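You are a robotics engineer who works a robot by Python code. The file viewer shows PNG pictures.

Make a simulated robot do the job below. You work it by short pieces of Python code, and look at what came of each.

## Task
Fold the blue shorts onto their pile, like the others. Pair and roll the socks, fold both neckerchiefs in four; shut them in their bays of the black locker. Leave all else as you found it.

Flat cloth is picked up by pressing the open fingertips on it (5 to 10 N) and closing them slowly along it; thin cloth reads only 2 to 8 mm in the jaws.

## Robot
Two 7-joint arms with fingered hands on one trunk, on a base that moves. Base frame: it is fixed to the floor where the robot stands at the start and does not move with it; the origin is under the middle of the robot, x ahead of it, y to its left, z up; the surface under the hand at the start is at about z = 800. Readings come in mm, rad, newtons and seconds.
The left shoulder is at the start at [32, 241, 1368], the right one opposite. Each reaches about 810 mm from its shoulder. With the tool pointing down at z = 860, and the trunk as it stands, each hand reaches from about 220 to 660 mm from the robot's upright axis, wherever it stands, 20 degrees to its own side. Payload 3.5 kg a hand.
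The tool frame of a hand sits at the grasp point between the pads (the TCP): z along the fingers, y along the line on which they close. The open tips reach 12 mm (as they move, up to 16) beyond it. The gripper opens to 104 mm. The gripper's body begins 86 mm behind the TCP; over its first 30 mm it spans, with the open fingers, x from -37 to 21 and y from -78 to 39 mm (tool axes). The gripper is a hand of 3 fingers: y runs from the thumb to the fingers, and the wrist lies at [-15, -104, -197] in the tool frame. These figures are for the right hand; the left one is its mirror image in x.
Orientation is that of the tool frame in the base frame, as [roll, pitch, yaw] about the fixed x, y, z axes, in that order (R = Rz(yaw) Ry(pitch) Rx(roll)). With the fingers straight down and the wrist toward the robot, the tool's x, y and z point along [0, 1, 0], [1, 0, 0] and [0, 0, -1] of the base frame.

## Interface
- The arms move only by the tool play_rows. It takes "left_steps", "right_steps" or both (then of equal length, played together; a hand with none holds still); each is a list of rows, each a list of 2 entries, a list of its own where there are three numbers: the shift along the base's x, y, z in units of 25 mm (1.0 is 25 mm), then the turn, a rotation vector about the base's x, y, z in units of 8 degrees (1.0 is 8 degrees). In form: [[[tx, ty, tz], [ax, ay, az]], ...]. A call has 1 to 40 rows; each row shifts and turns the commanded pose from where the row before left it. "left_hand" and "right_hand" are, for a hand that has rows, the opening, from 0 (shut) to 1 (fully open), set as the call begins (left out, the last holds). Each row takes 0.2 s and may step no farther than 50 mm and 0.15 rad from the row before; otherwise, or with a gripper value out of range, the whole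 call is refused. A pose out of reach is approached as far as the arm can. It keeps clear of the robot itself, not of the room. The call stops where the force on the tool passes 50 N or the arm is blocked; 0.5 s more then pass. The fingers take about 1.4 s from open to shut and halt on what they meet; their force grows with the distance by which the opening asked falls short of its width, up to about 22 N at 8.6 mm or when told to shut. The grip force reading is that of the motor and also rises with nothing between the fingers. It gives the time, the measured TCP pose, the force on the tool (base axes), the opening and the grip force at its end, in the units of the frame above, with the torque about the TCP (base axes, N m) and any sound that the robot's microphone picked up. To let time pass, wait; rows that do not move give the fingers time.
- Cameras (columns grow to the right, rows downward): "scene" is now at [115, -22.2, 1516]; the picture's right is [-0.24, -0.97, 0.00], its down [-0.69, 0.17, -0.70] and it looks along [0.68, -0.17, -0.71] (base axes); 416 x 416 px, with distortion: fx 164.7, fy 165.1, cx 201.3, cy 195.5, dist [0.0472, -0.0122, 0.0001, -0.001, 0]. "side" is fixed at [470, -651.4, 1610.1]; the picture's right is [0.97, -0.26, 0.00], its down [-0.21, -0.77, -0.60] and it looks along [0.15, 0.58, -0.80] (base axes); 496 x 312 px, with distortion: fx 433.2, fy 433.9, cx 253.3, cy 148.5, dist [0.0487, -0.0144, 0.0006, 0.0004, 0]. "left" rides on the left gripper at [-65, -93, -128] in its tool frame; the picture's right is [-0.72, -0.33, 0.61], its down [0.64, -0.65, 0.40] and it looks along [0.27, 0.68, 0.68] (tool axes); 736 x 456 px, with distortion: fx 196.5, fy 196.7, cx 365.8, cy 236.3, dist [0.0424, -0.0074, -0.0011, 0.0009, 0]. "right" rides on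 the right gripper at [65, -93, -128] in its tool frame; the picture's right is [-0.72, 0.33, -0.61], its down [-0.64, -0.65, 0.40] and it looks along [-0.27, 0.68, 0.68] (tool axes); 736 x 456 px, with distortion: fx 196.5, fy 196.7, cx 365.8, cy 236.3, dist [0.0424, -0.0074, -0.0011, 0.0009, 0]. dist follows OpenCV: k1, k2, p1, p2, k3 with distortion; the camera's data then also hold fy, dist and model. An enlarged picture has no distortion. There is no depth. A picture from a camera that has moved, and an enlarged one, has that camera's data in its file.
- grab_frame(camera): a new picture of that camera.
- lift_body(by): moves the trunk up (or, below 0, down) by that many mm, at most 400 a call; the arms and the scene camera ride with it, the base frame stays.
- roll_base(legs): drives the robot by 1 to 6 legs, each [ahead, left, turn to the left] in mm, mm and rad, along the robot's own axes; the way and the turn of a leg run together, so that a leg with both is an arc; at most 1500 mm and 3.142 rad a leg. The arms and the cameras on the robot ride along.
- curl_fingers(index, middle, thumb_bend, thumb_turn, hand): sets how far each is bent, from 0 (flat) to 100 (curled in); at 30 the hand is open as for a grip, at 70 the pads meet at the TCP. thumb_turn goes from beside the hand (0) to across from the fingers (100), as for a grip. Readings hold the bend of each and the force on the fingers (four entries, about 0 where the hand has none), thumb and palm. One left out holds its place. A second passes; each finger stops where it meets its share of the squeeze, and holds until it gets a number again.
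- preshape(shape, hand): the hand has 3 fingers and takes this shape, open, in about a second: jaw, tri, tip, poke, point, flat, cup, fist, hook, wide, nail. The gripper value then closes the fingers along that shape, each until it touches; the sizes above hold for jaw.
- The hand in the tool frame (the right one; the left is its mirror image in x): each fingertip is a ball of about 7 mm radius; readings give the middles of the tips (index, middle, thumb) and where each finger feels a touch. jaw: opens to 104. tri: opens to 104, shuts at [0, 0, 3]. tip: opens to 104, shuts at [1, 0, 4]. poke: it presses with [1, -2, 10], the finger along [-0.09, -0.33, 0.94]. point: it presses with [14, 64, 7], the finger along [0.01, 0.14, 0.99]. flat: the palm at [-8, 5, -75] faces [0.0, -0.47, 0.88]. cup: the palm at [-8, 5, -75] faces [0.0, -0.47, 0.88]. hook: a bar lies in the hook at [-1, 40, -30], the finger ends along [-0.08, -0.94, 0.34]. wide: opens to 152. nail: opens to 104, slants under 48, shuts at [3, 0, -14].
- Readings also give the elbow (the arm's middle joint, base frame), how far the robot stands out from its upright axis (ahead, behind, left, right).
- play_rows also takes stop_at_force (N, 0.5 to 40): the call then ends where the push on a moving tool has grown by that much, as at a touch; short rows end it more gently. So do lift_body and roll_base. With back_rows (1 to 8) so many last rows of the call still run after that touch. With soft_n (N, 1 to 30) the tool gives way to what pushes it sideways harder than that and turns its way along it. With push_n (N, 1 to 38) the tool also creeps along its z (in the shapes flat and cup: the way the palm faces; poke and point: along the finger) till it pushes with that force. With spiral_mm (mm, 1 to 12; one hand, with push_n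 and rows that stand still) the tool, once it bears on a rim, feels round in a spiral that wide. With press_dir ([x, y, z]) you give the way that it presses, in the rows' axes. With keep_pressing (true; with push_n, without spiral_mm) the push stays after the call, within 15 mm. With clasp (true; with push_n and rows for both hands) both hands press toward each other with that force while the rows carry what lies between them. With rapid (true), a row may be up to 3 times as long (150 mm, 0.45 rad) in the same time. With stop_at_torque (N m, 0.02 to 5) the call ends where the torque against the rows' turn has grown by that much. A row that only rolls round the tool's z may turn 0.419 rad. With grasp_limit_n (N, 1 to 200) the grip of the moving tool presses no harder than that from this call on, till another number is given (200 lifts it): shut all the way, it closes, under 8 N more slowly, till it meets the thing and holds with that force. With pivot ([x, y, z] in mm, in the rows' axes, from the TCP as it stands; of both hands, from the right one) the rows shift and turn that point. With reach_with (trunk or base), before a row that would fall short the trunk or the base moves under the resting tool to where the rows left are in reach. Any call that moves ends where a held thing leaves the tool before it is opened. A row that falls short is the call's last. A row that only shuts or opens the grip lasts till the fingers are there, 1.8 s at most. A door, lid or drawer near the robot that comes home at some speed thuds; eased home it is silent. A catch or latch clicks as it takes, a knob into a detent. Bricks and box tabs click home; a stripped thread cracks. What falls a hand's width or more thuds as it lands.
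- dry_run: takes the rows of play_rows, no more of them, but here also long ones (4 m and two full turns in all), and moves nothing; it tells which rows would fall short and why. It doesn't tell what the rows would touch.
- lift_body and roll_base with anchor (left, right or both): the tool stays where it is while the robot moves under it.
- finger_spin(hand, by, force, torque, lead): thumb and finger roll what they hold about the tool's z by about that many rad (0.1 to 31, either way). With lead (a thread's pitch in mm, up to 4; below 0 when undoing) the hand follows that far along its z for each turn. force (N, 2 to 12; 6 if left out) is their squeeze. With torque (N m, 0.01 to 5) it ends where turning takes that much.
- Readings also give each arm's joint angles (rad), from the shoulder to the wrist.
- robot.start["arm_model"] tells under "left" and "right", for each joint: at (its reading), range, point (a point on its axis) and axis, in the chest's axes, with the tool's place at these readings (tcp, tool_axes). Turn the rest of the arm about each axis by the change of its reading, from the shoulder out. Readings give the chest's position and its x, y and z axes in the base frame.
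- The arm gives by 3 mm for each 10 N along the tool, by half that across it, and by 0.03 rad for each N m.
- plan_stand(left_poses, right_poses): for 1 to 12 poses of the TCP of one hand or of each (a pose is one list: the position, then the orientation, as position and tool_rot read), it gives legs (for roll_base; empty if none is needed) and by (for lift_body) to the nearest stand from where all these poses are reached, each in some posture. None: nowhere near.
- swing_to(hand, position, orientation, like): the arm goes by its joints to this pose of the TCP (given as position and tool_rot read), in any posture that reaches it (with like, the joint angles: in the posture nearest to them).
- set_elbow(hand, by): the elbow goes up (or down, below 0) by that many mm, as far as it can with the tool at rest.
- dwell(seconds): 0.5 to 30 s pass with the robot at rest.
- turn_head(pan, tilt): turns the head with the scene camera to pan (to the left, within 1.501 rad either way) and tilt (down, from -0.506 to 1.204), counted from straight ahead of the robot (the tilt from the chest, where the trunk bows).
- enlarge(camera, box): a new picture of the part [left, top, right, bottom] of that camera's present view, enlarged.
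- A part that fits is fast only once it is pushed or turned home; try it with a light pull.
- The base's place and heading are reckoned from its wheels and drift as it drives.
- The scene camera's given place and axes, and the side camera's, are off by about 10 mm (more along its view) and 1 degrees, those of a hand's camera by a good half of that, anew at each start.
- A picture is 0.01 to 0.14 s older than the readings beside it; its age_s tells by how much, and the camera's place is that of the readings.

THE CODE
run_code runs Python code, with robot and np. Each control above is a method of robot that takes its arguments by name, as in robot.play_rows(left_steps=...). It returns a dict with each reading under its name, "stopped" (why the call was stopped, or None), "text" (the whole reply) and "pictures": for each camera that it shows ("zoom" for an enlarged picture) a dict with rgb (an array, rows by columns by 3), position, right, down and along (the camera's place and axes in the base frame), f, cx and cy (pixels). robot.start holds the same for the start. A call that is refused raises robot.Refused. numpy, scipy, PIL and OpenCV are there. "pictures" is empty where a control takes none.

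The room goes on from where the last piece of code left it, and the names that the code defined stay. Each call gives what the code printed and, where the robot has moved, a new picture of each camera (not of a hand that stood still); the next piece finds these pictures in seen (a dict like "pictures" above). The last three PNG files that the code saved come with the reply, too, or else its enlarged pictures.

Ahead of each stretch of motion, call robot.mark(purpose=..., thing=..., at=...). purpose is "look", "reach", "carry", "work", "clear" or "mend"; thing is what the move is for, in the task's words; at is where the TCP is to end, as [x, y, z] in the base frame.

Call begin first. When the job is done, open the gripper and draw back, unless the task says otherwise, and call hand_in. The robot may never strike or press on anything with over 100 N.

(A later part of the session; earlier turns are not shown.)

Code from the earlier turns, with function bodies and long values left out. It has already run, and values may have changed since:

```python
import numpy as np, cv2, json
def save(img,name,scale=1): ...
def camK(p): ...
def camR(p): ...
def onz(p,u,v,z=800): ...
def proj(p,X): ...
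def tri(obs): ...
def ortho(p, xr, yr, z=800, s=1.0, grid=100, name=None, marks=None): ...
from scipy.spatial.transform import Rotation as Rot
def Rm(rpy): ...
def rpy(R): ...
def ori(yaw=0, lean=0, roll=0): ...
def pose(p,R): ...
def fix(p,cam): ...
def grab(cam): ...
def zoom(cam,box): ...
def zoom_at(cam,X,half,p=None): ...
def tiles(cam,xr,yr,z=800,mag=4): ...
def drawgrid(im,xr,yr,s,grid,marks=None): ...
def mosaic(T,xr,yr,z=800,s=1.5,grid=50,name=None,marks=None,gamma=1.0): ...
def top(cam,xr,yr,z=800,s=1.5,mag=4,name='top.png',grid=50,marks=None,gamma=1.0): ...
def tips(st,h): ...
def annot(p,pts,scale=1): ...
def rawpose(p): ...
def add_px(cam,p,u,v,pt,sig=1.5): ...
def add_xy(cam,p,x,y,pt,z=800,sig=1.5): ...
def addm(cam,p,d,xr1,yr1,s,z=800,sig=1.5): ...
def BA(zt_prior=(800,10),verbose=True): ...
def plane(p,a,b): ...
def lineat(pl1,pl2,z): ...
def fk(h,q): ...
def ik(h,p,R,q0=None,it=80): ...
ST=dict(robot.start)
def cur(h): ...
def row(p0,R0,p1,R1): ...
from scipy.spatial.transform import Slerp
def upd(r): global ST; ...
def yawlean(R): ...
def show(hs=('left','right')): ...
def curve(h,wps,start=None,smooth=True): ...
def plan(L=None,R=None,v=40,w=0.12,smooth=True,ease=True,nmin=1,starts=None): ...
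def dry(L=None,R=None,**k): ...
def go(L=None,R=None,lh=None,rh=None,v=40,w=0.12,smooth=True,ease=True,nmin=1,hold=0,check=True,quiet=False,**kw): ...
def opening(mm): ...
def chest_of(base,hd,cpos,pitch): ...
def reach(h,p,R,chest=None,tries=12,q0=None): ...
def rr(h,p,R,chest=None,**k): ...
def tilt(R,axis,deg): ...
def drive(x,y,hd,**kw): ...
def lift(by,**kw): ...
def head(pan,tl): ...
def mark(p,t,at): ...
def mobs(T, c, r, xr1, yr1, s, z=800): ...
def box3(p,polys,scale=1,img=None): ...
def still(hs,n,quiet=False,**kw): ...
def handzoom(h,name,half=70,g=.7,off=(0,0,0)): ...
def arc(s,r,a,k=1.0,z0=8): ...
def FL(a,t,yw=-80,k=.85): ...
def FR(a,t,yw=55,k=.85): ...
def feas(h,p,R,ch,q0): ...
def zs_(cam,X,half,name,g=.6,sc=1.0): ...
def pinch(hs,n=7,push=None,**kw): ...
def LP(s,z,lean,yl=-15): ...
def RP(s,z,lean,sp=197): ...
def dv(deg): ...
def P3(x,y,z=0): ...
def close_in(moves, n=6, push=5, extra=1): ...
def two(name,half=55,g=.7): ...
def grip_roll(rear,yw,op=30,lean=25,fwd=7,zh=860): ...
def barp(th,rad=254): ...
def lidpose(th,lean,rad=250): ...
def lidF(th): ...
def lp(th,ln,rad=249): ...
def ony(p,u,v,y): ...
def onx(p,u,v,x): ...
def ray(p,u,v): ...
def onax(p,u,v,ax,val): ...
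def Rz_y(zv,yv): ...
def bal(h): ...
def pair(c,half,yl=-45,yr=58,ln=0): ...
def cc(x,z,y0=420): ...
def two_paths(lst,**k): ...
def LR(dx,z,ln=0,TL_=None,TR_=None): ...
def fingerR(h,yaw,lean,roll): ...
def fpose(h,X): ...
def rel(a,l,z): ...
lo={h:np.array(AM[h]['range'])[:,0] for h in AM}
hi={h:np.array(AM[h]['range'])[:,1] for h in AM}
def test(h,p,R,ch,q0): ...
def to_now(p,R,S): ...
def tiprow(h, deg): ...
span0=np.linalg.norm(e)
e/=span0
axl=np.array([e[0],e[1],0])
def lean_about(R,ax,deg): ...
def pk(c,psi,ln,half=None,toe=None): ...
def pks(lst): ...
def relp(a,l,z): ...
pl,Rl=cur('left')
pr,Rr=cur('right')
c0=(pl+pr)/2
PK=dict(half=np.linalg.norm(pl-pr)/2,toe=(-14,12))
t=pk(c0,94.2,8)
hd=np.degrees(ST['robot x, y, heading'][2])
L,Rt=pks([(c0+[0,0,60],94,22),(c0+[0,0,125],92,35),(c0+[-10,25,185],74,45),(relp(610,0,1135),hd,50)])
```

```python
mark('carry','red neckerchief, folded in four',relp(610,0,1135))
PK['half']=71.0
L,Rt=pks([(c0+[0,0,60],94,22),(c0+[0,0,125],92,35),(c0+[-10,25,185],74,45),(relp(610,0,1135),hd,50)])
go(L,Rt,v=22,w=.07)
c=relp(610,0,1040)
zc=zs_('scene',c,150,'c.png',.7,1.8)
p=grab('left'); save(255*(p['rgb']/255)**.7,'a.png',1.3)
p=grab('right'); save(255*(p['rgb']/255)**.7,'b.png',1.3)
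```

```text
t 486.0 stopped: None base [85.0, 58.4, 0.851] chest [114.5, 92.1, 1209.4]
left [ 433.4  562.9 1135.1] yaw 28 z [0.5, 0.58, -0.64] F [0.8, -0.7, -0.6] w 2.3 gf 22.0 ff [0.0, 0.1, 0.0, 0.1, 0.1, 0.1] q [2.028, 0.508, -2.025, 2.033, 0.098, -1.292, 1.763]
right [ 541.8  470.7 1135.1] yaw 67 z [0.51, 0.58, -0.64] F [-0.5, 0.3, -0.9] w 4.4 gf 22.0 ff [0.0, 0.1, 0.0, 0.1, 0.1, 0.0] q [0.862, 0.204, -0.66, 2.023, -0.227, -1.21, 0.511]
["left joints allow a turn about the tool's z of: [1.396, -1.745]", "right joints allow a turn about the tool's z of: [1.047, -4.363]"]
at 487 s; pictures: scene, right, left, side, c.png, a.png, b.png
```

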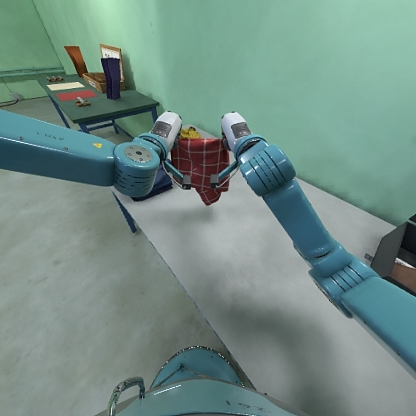

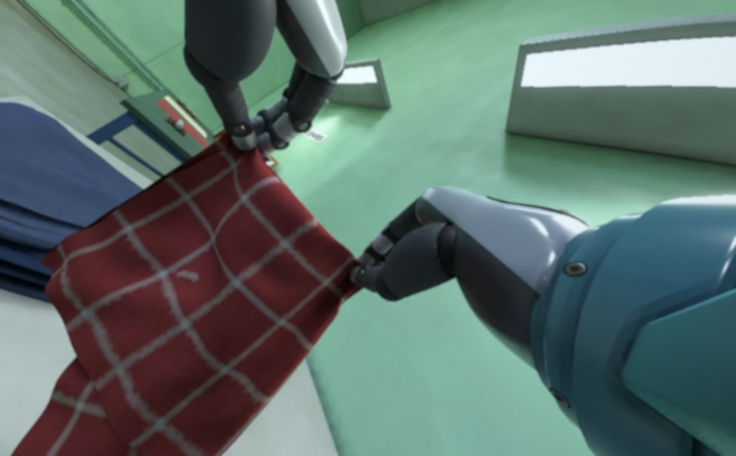

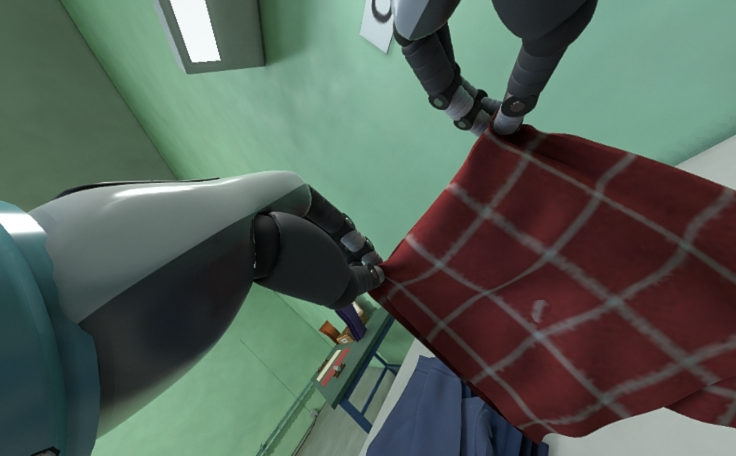

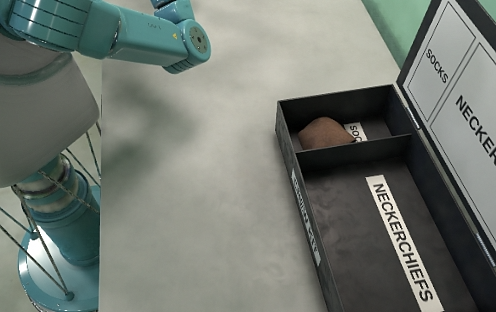

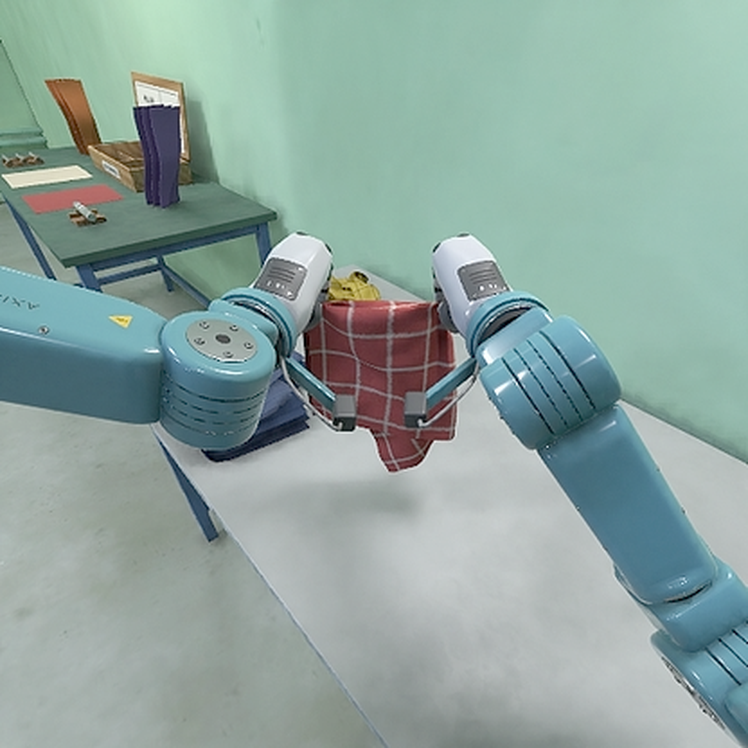

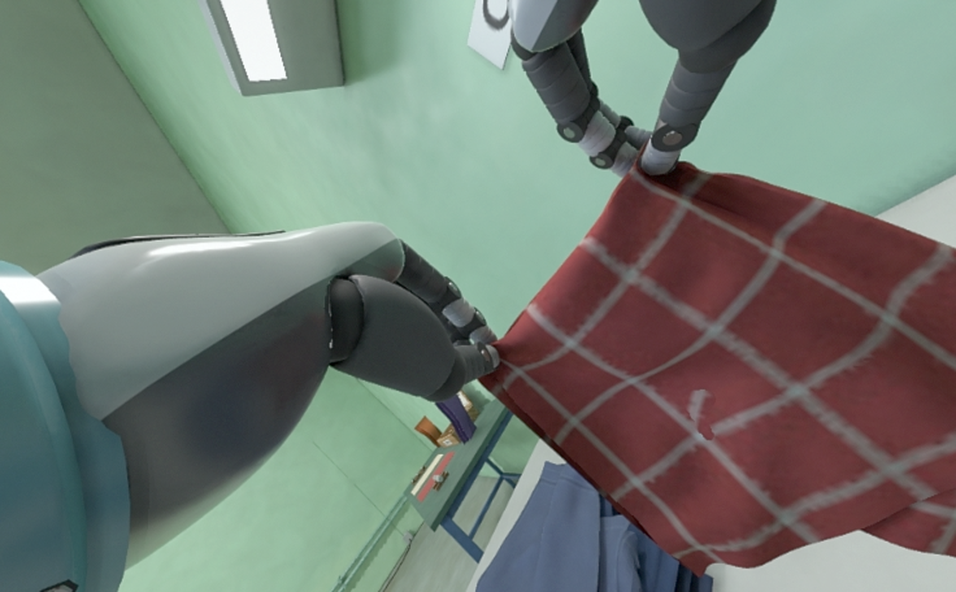

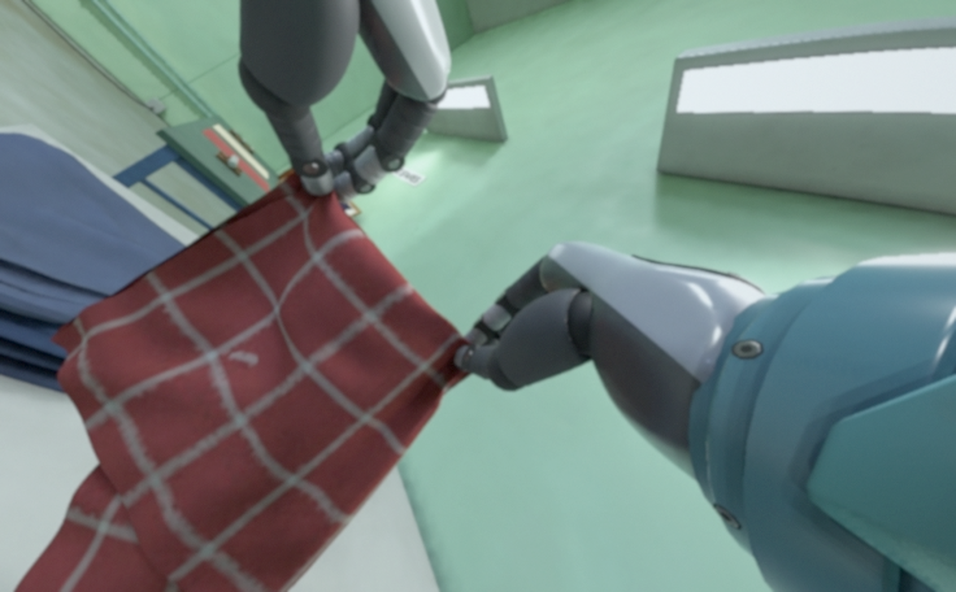

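```python
zc=zs_('scene',relp(610,0,1010),60,'c.png',.6,2)
pl=cur('left')[0]
za=zs_('right',pl-[0,0,90],110,'a.png',.5,1.3)
zb=zs_('left',pl-[0,0,60],100,'b.png',.5,1.3)
```

```text
at 487 s; pictures: c.png, a.png, b.png
```

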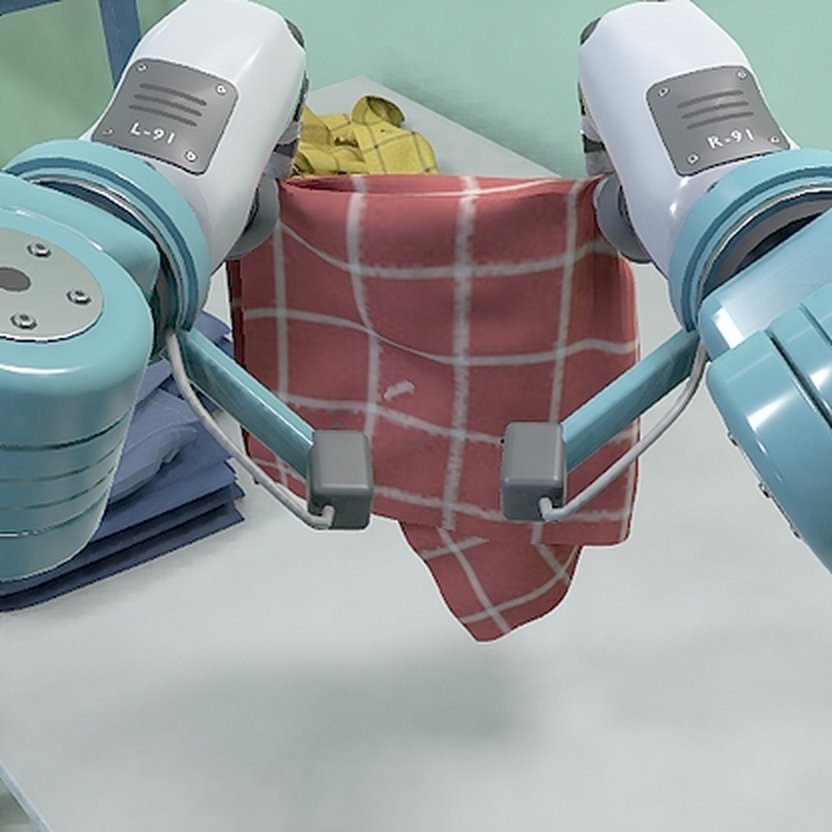

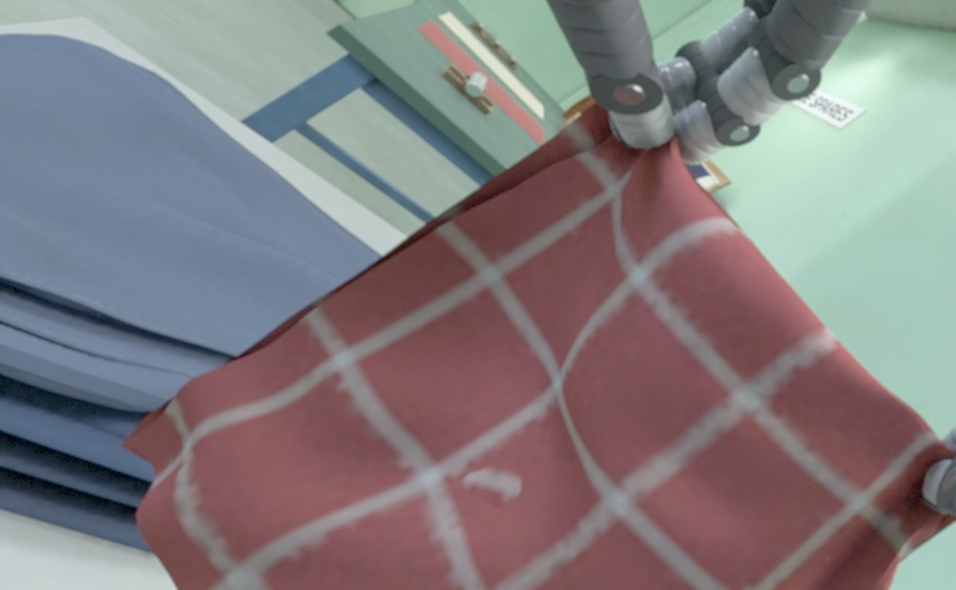

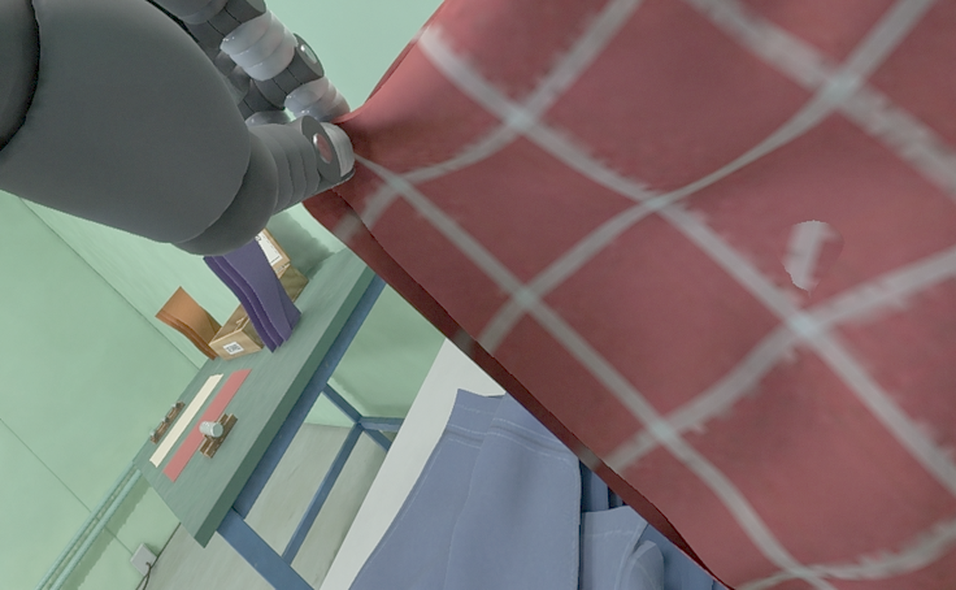

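```python
pr_=grab('right'); pl_=grab('left')
za=zoom('right',[0,230,300,456]); save(255*(za['rgb']/255)**.5,'a.png',1.3)
zb=zoom('left',[450,250,736,456]); save(255*(zb['rgb']/255)**.5,'b.png',1.3)
print(za['rgb'].shape,zb['rgb'].shape)
bx,by,bh=ST['robot x, y, heading']
def torel(X):
    bx,by,bh=ST['robot x, y, heading']; d=np.array(X)-[bx,by,0]; return np.array([d[0]*np.cos(bh)+d[1]*np.sin(bh),-d[0]*np.sin(bh)+d[1]*np.cos(bh),d[2]])
def onrel(p,u,v,a):
    o=np.array(p['position']); X=onz(p,u,v,o[2]-100); d=X-o
    o2=torel(o); d2=torel(o+d)-o2; return o2+d2*(a-o2[0])/d2[0]
for nm,(u_,v_) in dict(tip=(485,641),br=(628,545),bl=(250,470),e1=(400,520),e2=(580,545)).items():
    print(nm,[onrel(zc,u_/2,v_/2,a).round() for a in (600,620,640)])
```

```text
(454, 736, 3) (454, 736, 3)
tip [array([600., -40., 856.]), array([620., -42., 834.]), array([640., -44., 811.])]
br [array([ 600., -112.,  932.]), array([ 620., -117.,  913.]), array([ 640., -122.,  894.])]
bl [array([600.,  81., 982.]), array([620.,  84., 965.]), array([640.,  88., 949.])]
e1 [array([600.,   7., 949.]), array([620.,   8., 931.]), array([640.,   8., 913.])]
e2 [array([600., -87., 932.]), array([620., -91., 913.]), array([640., -95., 894.])]
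at 487 s; pictures: a.png, b.png
```

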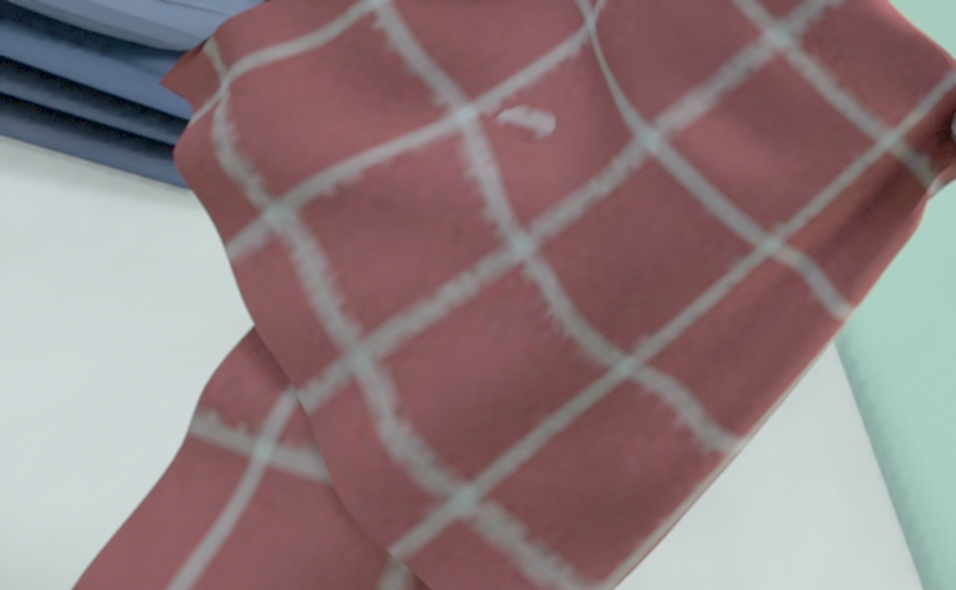

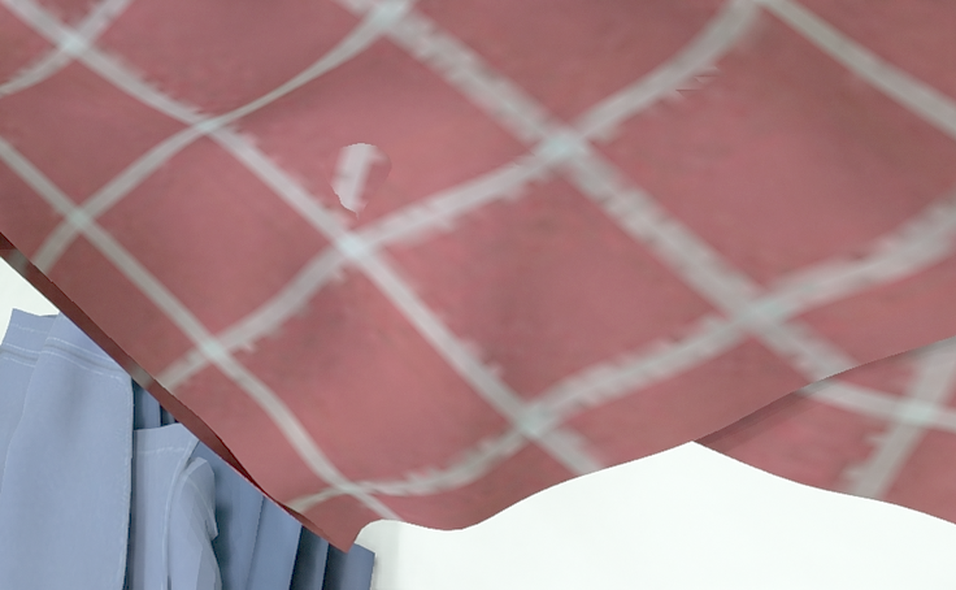

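```python
bx,by,bh=ST['robot x, y, heading']; hd=np.degrees(bh)
fw=np.array([np.cos(bh),np.sin(bh),0]); lf=np.array([-np.sin(bh),np.cos(bh),0])
pC,RC=cur('right'); pE,RE=cur('left'); rad=np.linalg.norm(pE-pC); print(rad,torel(pC),torel(pE))
def Epose(th,ln,toe,r=None,deep=0):
    r=r or rad
    Q=Rot.from_rotvec(-fw*np.radians(th)).as_matrix()   # left side goes down
    R=Q@lean_about(ori(hd+toe,0),-lf,ln)
    return pC+Q@lf*r+R[:,2]*deep,R
print(torel(Epose(65,5,0)[0]),Epose(65,5,0)[1][:,2]@np.c_[fw,lf,[0,0,1]])
L=[Epose(15,42,-11,rad-1),Epose(32,30,-7,rad-2),Epose(48,18,-3,rad-3),Epose(62,8,0,rad-4)]
RC2=lean_about(RC,-fw,15)
dry(L,[(pC,RC2)],v=18,w=.08)
```

```text
142.30741372114102 [ 611.2  -71.7 1135.1] [ 609.    70.6 1135.1]
[ 611.2  -11.5 1006.1] [ 0.1 -0.9 -0.4]
20 rows: every row is in reach
at 487 s; pictures: scene, side
```

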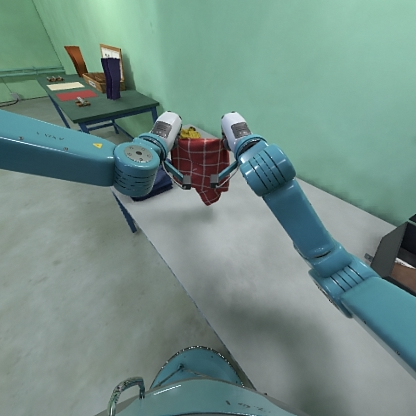

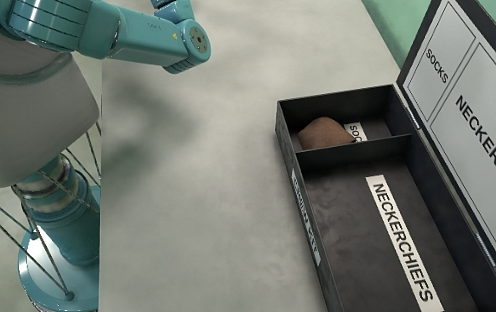

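```python
mark('mend','red neckerchief: let the inner layer fall back into the fold',L[-1][0])
go(L,[(pC,RC2)],v=18,w=.08)
zc=zs_('scene',relp(610,-50,1000),65,'c.png',.6,2)
p=grab('left'); save(255*(p['rgb']/255)**.6,'a.png',1.3)
p=grab('right'); save(255*(p['rgb']/255)**.6,'b.png',1.3)
```

```text
t 491.7 stopped: None base [85.0, 58.4, 0.851] chest [114.6, 92.3, 1208.9]
left [ 495.9  515.4 1012.7] yaw 56 z [0.75, -0.47, -0.46] F [0.4, -0.5, 0.3] w 1.5 gf 21.9 ff [0.1, 0.1, 0.0, 0.0, 0.0, 0.0] q [1.48, 0.59, -1.67, 1.625, 0.213, -0.356, 2.464]
right [ 541.2  471.2 1135.7] yaw 81 z [0.63, 0.47, -0.62] F [-0.3, 0.4, 0.1] w 4.4 gf 22.2 ff [0.1, 0.1, 0.0, 0.0, 0.0, 0.1] q [0.956, 0.236, -0.761, 2.002, -0.213, -1.297, 0.358]
["left joints allow a turn about the tool's z of: [1.571, -2.269]", "right joints allow a turn about the tool's z of: [1.92, -4.189]"]
at 492 s; pictures: scene, right, left, side, c.png, a.png, b.png
```

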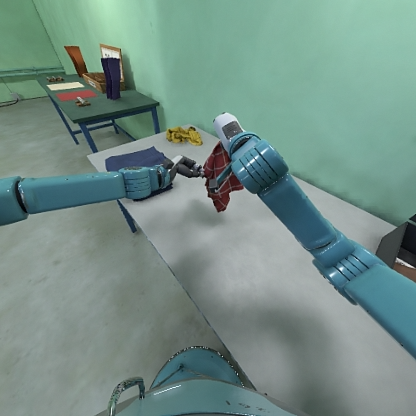

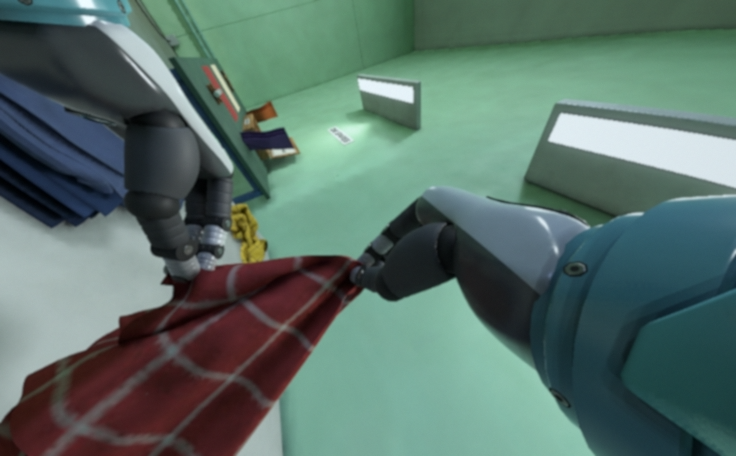

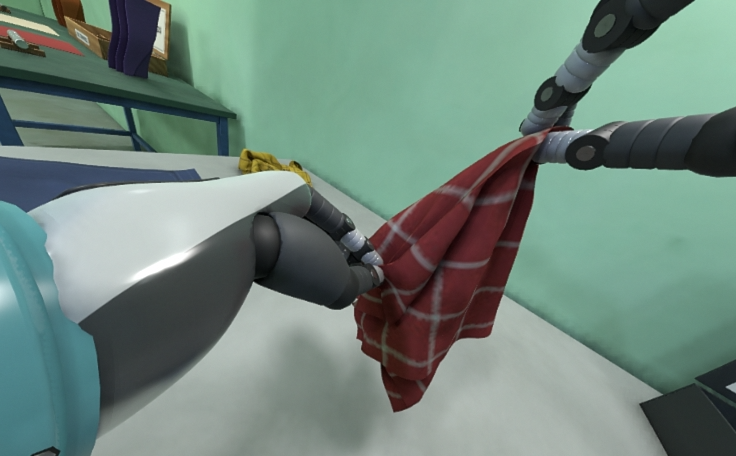

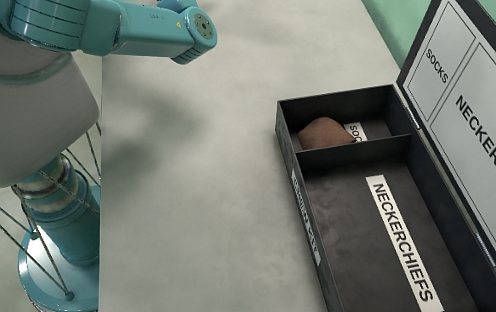

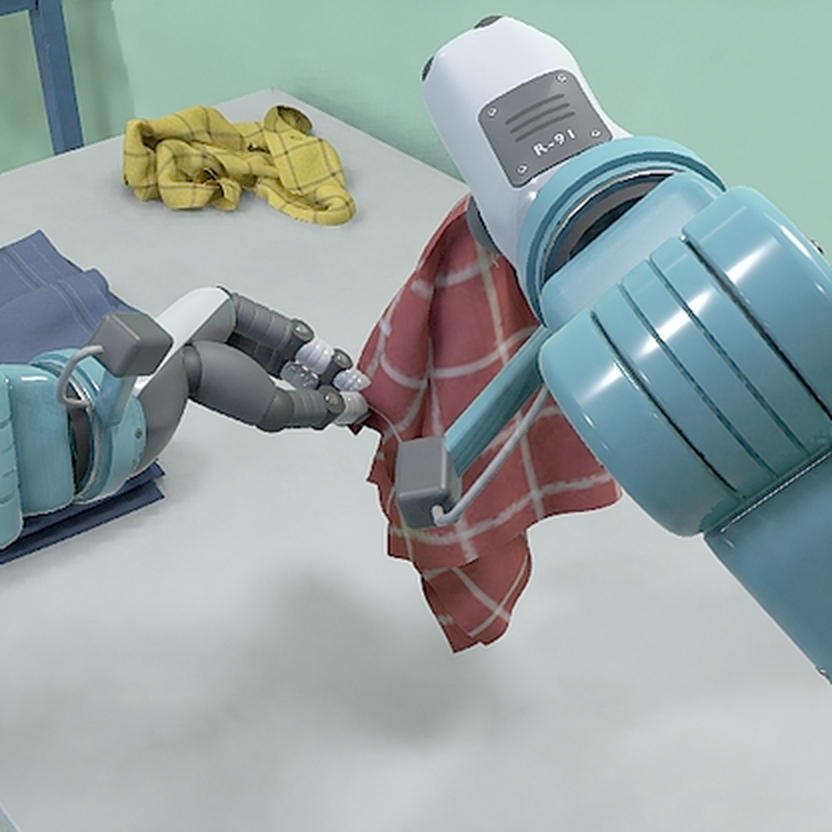

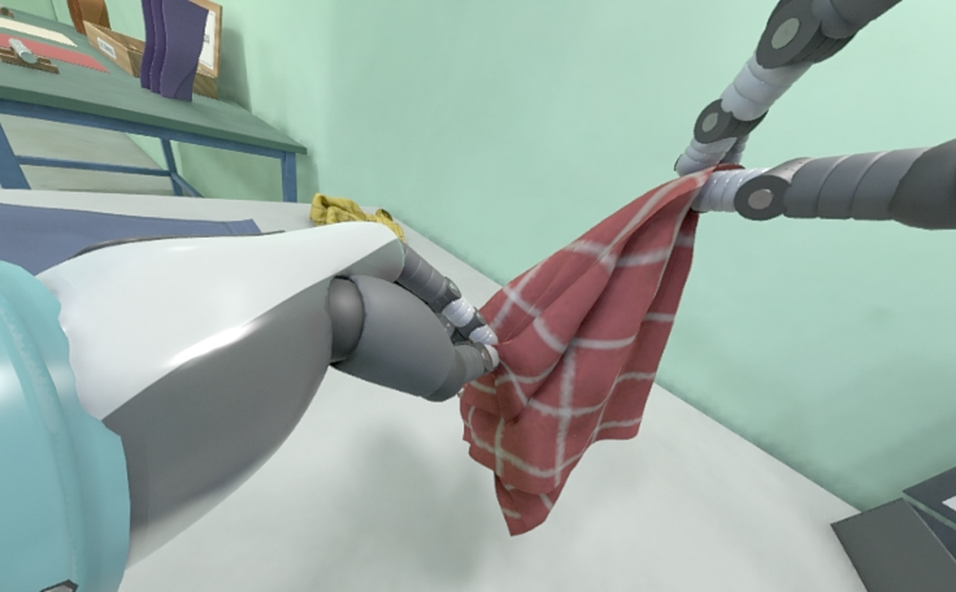

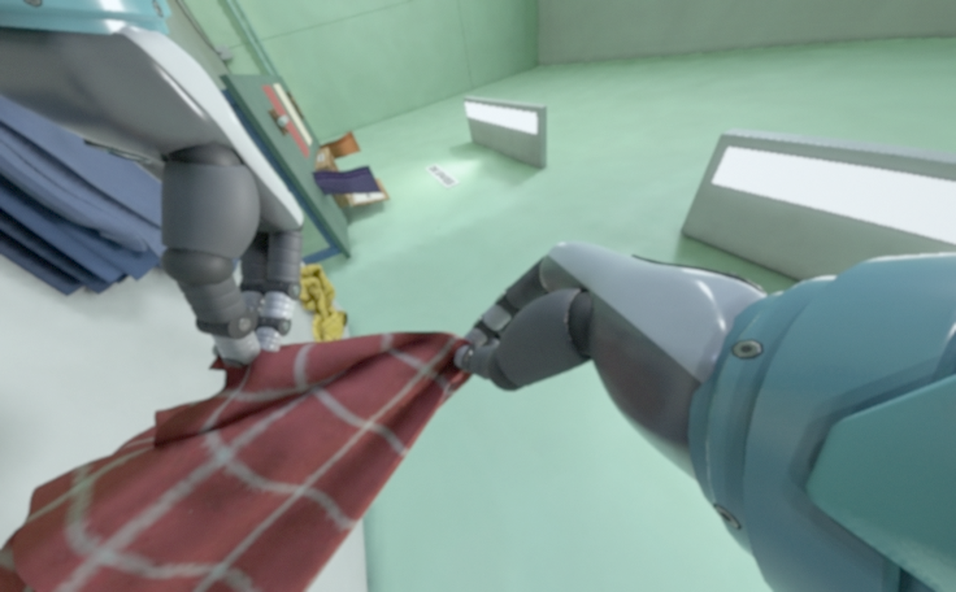

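```python
za=zoom('left',[290,230,560,420]); save(255*(za['rgb']/255)**.55,'a.png',1.4)
zb=zoom('right',[0,230,300,456]); save(255*(zb['rgb']/255)**.55,'b.png',1.3)
zc2=zs_('scene',relp(610,-30,940),35,'c.png',.55,2)
pl_=grab('left')
for nm,a,b in (('tip',(455,652),(512,535)),('A',(390,555),(470,455)),('F1',(620,497),(637,438))):
    X=tri([(zc,a[0]/2,a[1]/2),(pl_,b[0]/1.3,b[1]/1.3)])
    print(nm,X, torel(X[0] if isinstance(X,tuple) else X))
```

```text
tip (array([511.2, 426.3, 866.5]), [0.0, 0.0]) [557.6 -77.9 866.5]
A (array([516.8, 488.4, 896.4]), [0.6, 0.6]) [608.  -41.2 896.4]
F1 (array([586. , 389.7, 968. ]), [0.8, 0.8]) [ 579.4 -158.3  968. ]
at 492 s; pictures: a.png, b.png, c.png
```

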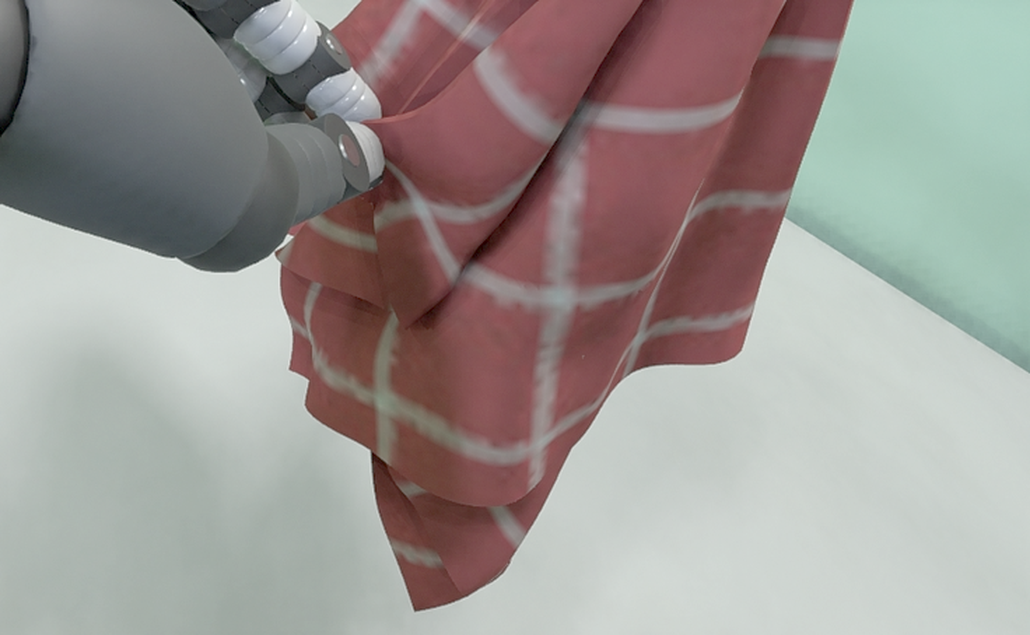

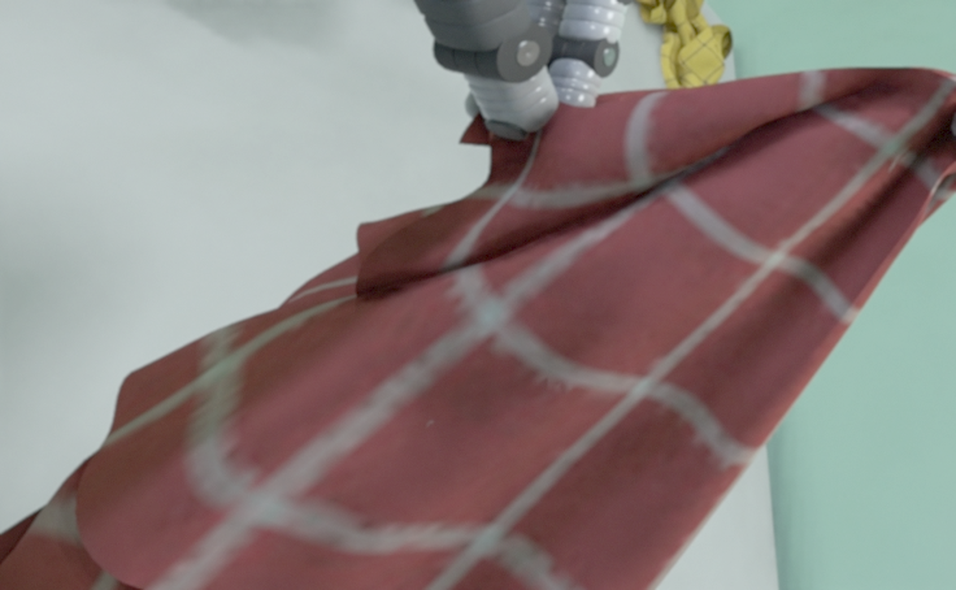

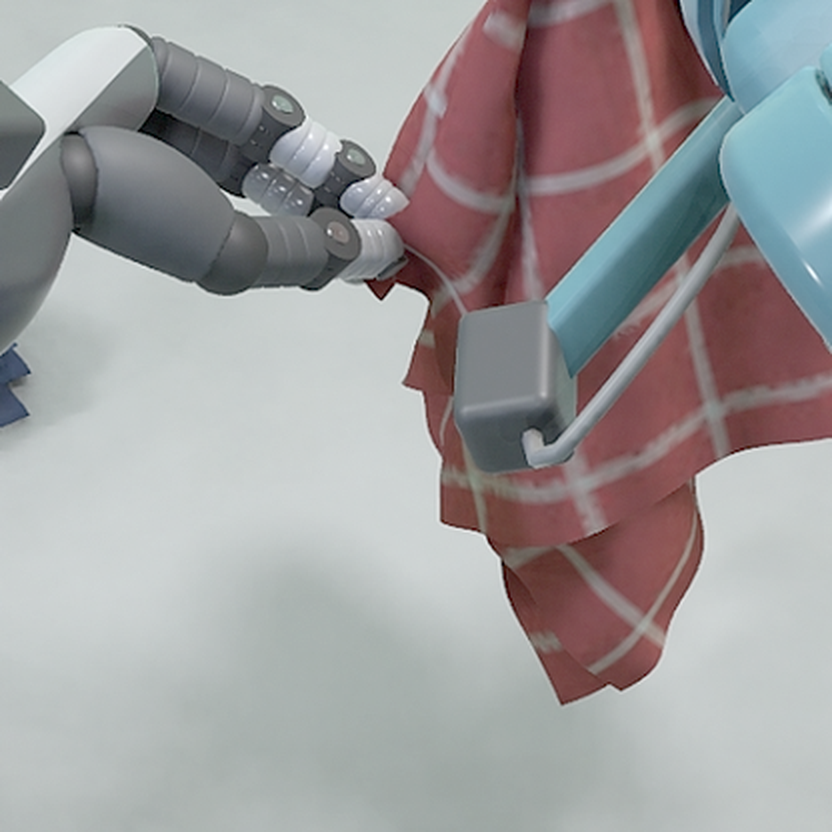

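```python
B3=np.c_[fw,lf,[0,0,1]]
def ridge(R):
    d=(R[:,2]+R[:,0])/2**.5; f=(R[:,2]-R[:,0])/2**.5
    ax=np.cross(d,[0,0,-1]); a=np.arctan2(np.linalg.norm(ax),-d[2]); f2=Rot.from_rotvec(ax/np.linalg.norm(ax)*a).apply(f)
    return np.degrees(np.arctan2(f2@lf,f2@fw))
def Rr_(yaw,ln,rho):
    R=ori(hd+yaw,ln); Q=Rot.from_rotvec(R[:,2]*np.radians(rho)).as_matrix()
    if rho and (Q@R[:,0])[2]>0: Q=Q.T
    return Q@R
print('now',ridge(cur('right')[1]))
for yaw,ln,rho in ((80,60,45),(70,60,60),(90,60,30),(90,50,45),(100,50,30),(60,70,70),(100,60,50)):
    R=Rr_(yaw,ln,rho)
    print((yaw,ln,rho),'ridge %.0f'%ridge(R),test('right',relp(540,-70,1150),R,None,ST['right_joint angles']))
```

```text
now -53.14493682230034
(80, 60, 45) ridge 51 r e0/0 q[1.93, 0.54, -2.1, 1.09, 0.39, 1.39, 0.66] marg 0.46(j3) el[585, 60, 1254]
(70, 60, 60) ridge 51 r e0/0 q[2.04, 0.59, -2.17, 1.24, 0.35, 1.25, 0.47] marg 0.39(j3) el[587, 40, 1279]
(90, 60, 30) ridge 51 r e0/0 q[1.86, 0.47, -2.11, 0.93, 0.47, 1.53, 0.85] marg 0.46(j3) el[578, 82, 1239]
(90, 50, 45) ridge 59 r e0/0 q[1.5, 0.3, -0.82, 0.74, 2.34, -1.8, -1.9] marg 0.21(j6) el[553, 121, 1167]
(100, 50, 30) ridge 57 r e0/0 q[1.55, 0.2, -0.81, 0.5, 2.36, -1.91, -1.81] marg 0.10(j6) el[536, 145, 1181]
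(60, 70, 70) ridge 49 r e0/0 q[1.93, 0.76, -1.97, 1.45, 0.24, 1.01, 0.28] marg 0.60(j3) el[603, -1, 1250]
(100, 60, 50) ridge 75 r e14/2 q[1.71, 0.23, -1.67, 0.44, 0.0, 1.98, 0.77] marg 0.03(j6) el[537, 146, 1207]
at 492 s; pictures: none, as the robot has not moved
```

```python
def track(h,poses,ch=None,q0=None,n=6,verbose=True):
    cp,cR=ch or (np.array(ST['chest position']),np.array(ST['chest axes']).T)
    q=np.array(ST[h+'_joint angles'] if q0 is None else q0); prev=None
    if q0 is None: prev=cur(h)
    for p,R in poses:
        p=np.array(p,float); worst=0
        if prev is None: steps=[(p,R)]
        else:
            sl=Slerp([0,1],Rot.from_matrix([prev[1],R])); steps=[(prev[0]+(p-prev[0])*s,sl(s).as_matrix()) for s in np.linspace(0,1,n+1)[1:]]
        for pp,RR in steps:
            q,ep,er,pts=ik(h,cR.T@(pp-cp),cR.T@RR,q); worst=max(worst,ep+er)
        m=np.minimum(q-lo[h],hi[h]-q); prev=(p,R)
        if verbose: print('  ',h[0],'err %.0f'%worst,np.round(q,2).tolist(),'marg %.2f j%d'%(m.min(),m.argmin()+1),'elbow',torel(cR@pts[3]+cp).round().astype(int).tolist())
    return q
for pos in ((480,60,1140),(450,0,1140),(500,120,1140)):
  for o in ((85,55,40),(75,60,55),(95,45,35),(100,35,25),(110,30,15)):
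    R=Rr_(*o); print(pos,o,'ridge %.0f'%ridge(R),end=''); track('right',[(relp(*pos),R)],n=10)
```

```text
(480, 60, 1140) (85, 55, 40) ridge 52   r err 0 [1.29, 0.34, -0.93, 1.37, 2.36, -1.15, -1.68] marg 0.50 j5 elbow [339, -321, 1108]
(480, 60, 1140) (75, 60, 55) ridge 53   r err 0 [2.13, 0.36, -2.29, 1.49, 0.7, 0.99, 0.28] marg 0.28 j3 elbow [334, -328, 1311]
(480, 60, 1140) (95, 45, 35) ridge 55   r err 0 [1.4, 0.22, -0.92, 1.15, 2.29, -1.4, -1.56] marg 0.57 j5 elbow [355, -284, 1136]
(480, 60, 1140) (100, 35, 25) ridge 48   r err 0 [1.43, 0.15, -0.85, 1.11, 2.12, -1.49, -1.32] marg 0.52 j6 elbow [360, -266, 1146]
(480, 60, 1140) (110, 30, 15) ridge 47   r err 0 [1.48, 0.07, -0.82, 0.97, 2.06, -1.61, -1.26] marg 0.39 j6 elbow [363, -241, 1161]
(450, 0, 1140) (85, 55, 40) ridge 52   r err 0 [1.22, 0.54, -0.88, 1.59, 2.42, -1.16, -1.65] marg 0.44 j5 elbow [311, -378, 1098]
(450, 0, 1140) (75, 60, 55) ridge 53   r err 0 [2.21, 0.56, -2.35, 1.69, 0.63, 1.0, 0.25] marg 0.22 j3 elbow [306, -384, 1319]
(450, 0, 1140) (95, 45, 35) ridge 55   r err 0 [1.32, 0.42, -0.87, 1.41, 2.34, -1.39, -1.5] marg 0.52 j5 elbow [334, -345, 1118]
(450, 0, 1140) (100, 35, 25) ridge 48   r err 0 [1.35, 0.36, -0.81, 1.39, 2.18, -1.48, -1.24] marg 0.52 j6 elbow [343, -327, 1125]
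(450, 0, 1140) (110, 30, 15) ridge 47   r err 0 [1.38, 0.28, -0.79, 1.29, 2.13, -1.61, -1.15] marg 0.40 j6 elbow [351, -305, 1135]
(500, 120, 1140) (85, 55, 40) ridge 52   r err 0 [1.36, 0.14, -0.96, 1.14, 2.33, -1.15, -1.73] marg 0.53 j5 elbow [354, -262, 1122]
(500, 120, 1140) (75, 60, 55) ridge 53   r err 0 [2.07, 0.17, -2.26, 1.28, 0.76, 1.0, 0.32] marg 0.30 j3 elbow [350, -270, 1300]
(500, 120, 1140) (95, 45, 35) ridge 55   r err 0 [1.49, -0.0, -0.94, 0.84, 2.27, -1.42, -1.66] marg 0.40 j2 elbow [362, -218, 1160]
(500, 120, 1140) (100, 35, 25) ridge 48   r err 0 [1.53, -0.07, -0.87, 0.76, 2.08, -1.5, -1.45] marg 0.33 j2 elbow [362, -198, 1176]
(500, 120, 1140) (110, 30, 15) ridge 47   r err 0 [1.64, -0.2, -0.83, 0.47, 2.02, -1.65, -1.46] marg 0.20 j2 elbow [356, -161, 1209]
at 492 s; pictures: none, as the robot has not moved
```

```python
pE,RE=cur('left'); pC,RC=cur('right')
RT=Rr_(100,35,25); C2=relp(480,20,1140)
zl=np.array([-.2,-.88,-.42]); RLs=Rz_y(B3@zl,B3@np.array([1,-.2,0.]))
print(B3.T@RLs)
Ls=relp(565,225,1010)
L=[(pE-RE[:,2]*40,RE),(relp(600,130,1025),RE),(Ls,RLs)]
Rmid=Slerp([0,1],Rot.from_matrix([RC,RT]))(0.25).as_matrix()
Rt=[(pC,RC),(relp(585,-60,1138),Rmid),(C2,RT)]
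dry(L,Rt,v=22,w=.09)
mark('mend','red neckerchief: turn its closed edge to the left hand',Ls)
still(['left'],2,left_hand=opening(50),quiet=True)
go(L,Rt,v=22,w=.09)
zc=zs_('scene',relp(500,50,1000),75,'c.png',.6,2)
p=grab('left'); save(255*(p['rgb']/255)**.6,'a.png',1.3)
p=grab('right'); save(255*(p['rgb']/255)**.6,'b.png',1.3)
```

```text
[[ 0.1  1.  -0.2]
 [ 0.4 -0.2 -0.9]
 [-0.9 -0.  -0.4]]
25 rows: every row is in reach
t 499.2 stopped: None base [85.0, 58.4, 0.851] chest [114.6, 92.2, 1209.0]
left [ 287.   629.8 1010.5] yaw 36 z [0.53, -0.74, -0.42] F [0.6, 0.7, 0.5] w 49.8 gf 0.0 ff [0.1, 0.1, 0.1, 0.1, 0.0, 0.1] q [1.782, 0.979, -2.152, 1.342, 0.176, 0.731, 2.55]
right [ 388.5  431.9 1140. ] yaw 179 z [-0.49, 0.3, -0.82] F [0.6, -0.3, -1.0] w 4.1 gf 22.2 ff [0.1, 0.0, 0.0, 0.0, 0.0, 0.0] q [1.377, 0.218, -0.749, 1.171, 2.093, -1.576, -1.302]
["left joints allow a turn about the tool's z of: [0.873, -0.349]", "right joints allow a turn about the tool's z of: [4.538, -0.873]"]
at 500 s; pictures: scene, right, left, side, c.png, a.png, b.png
```

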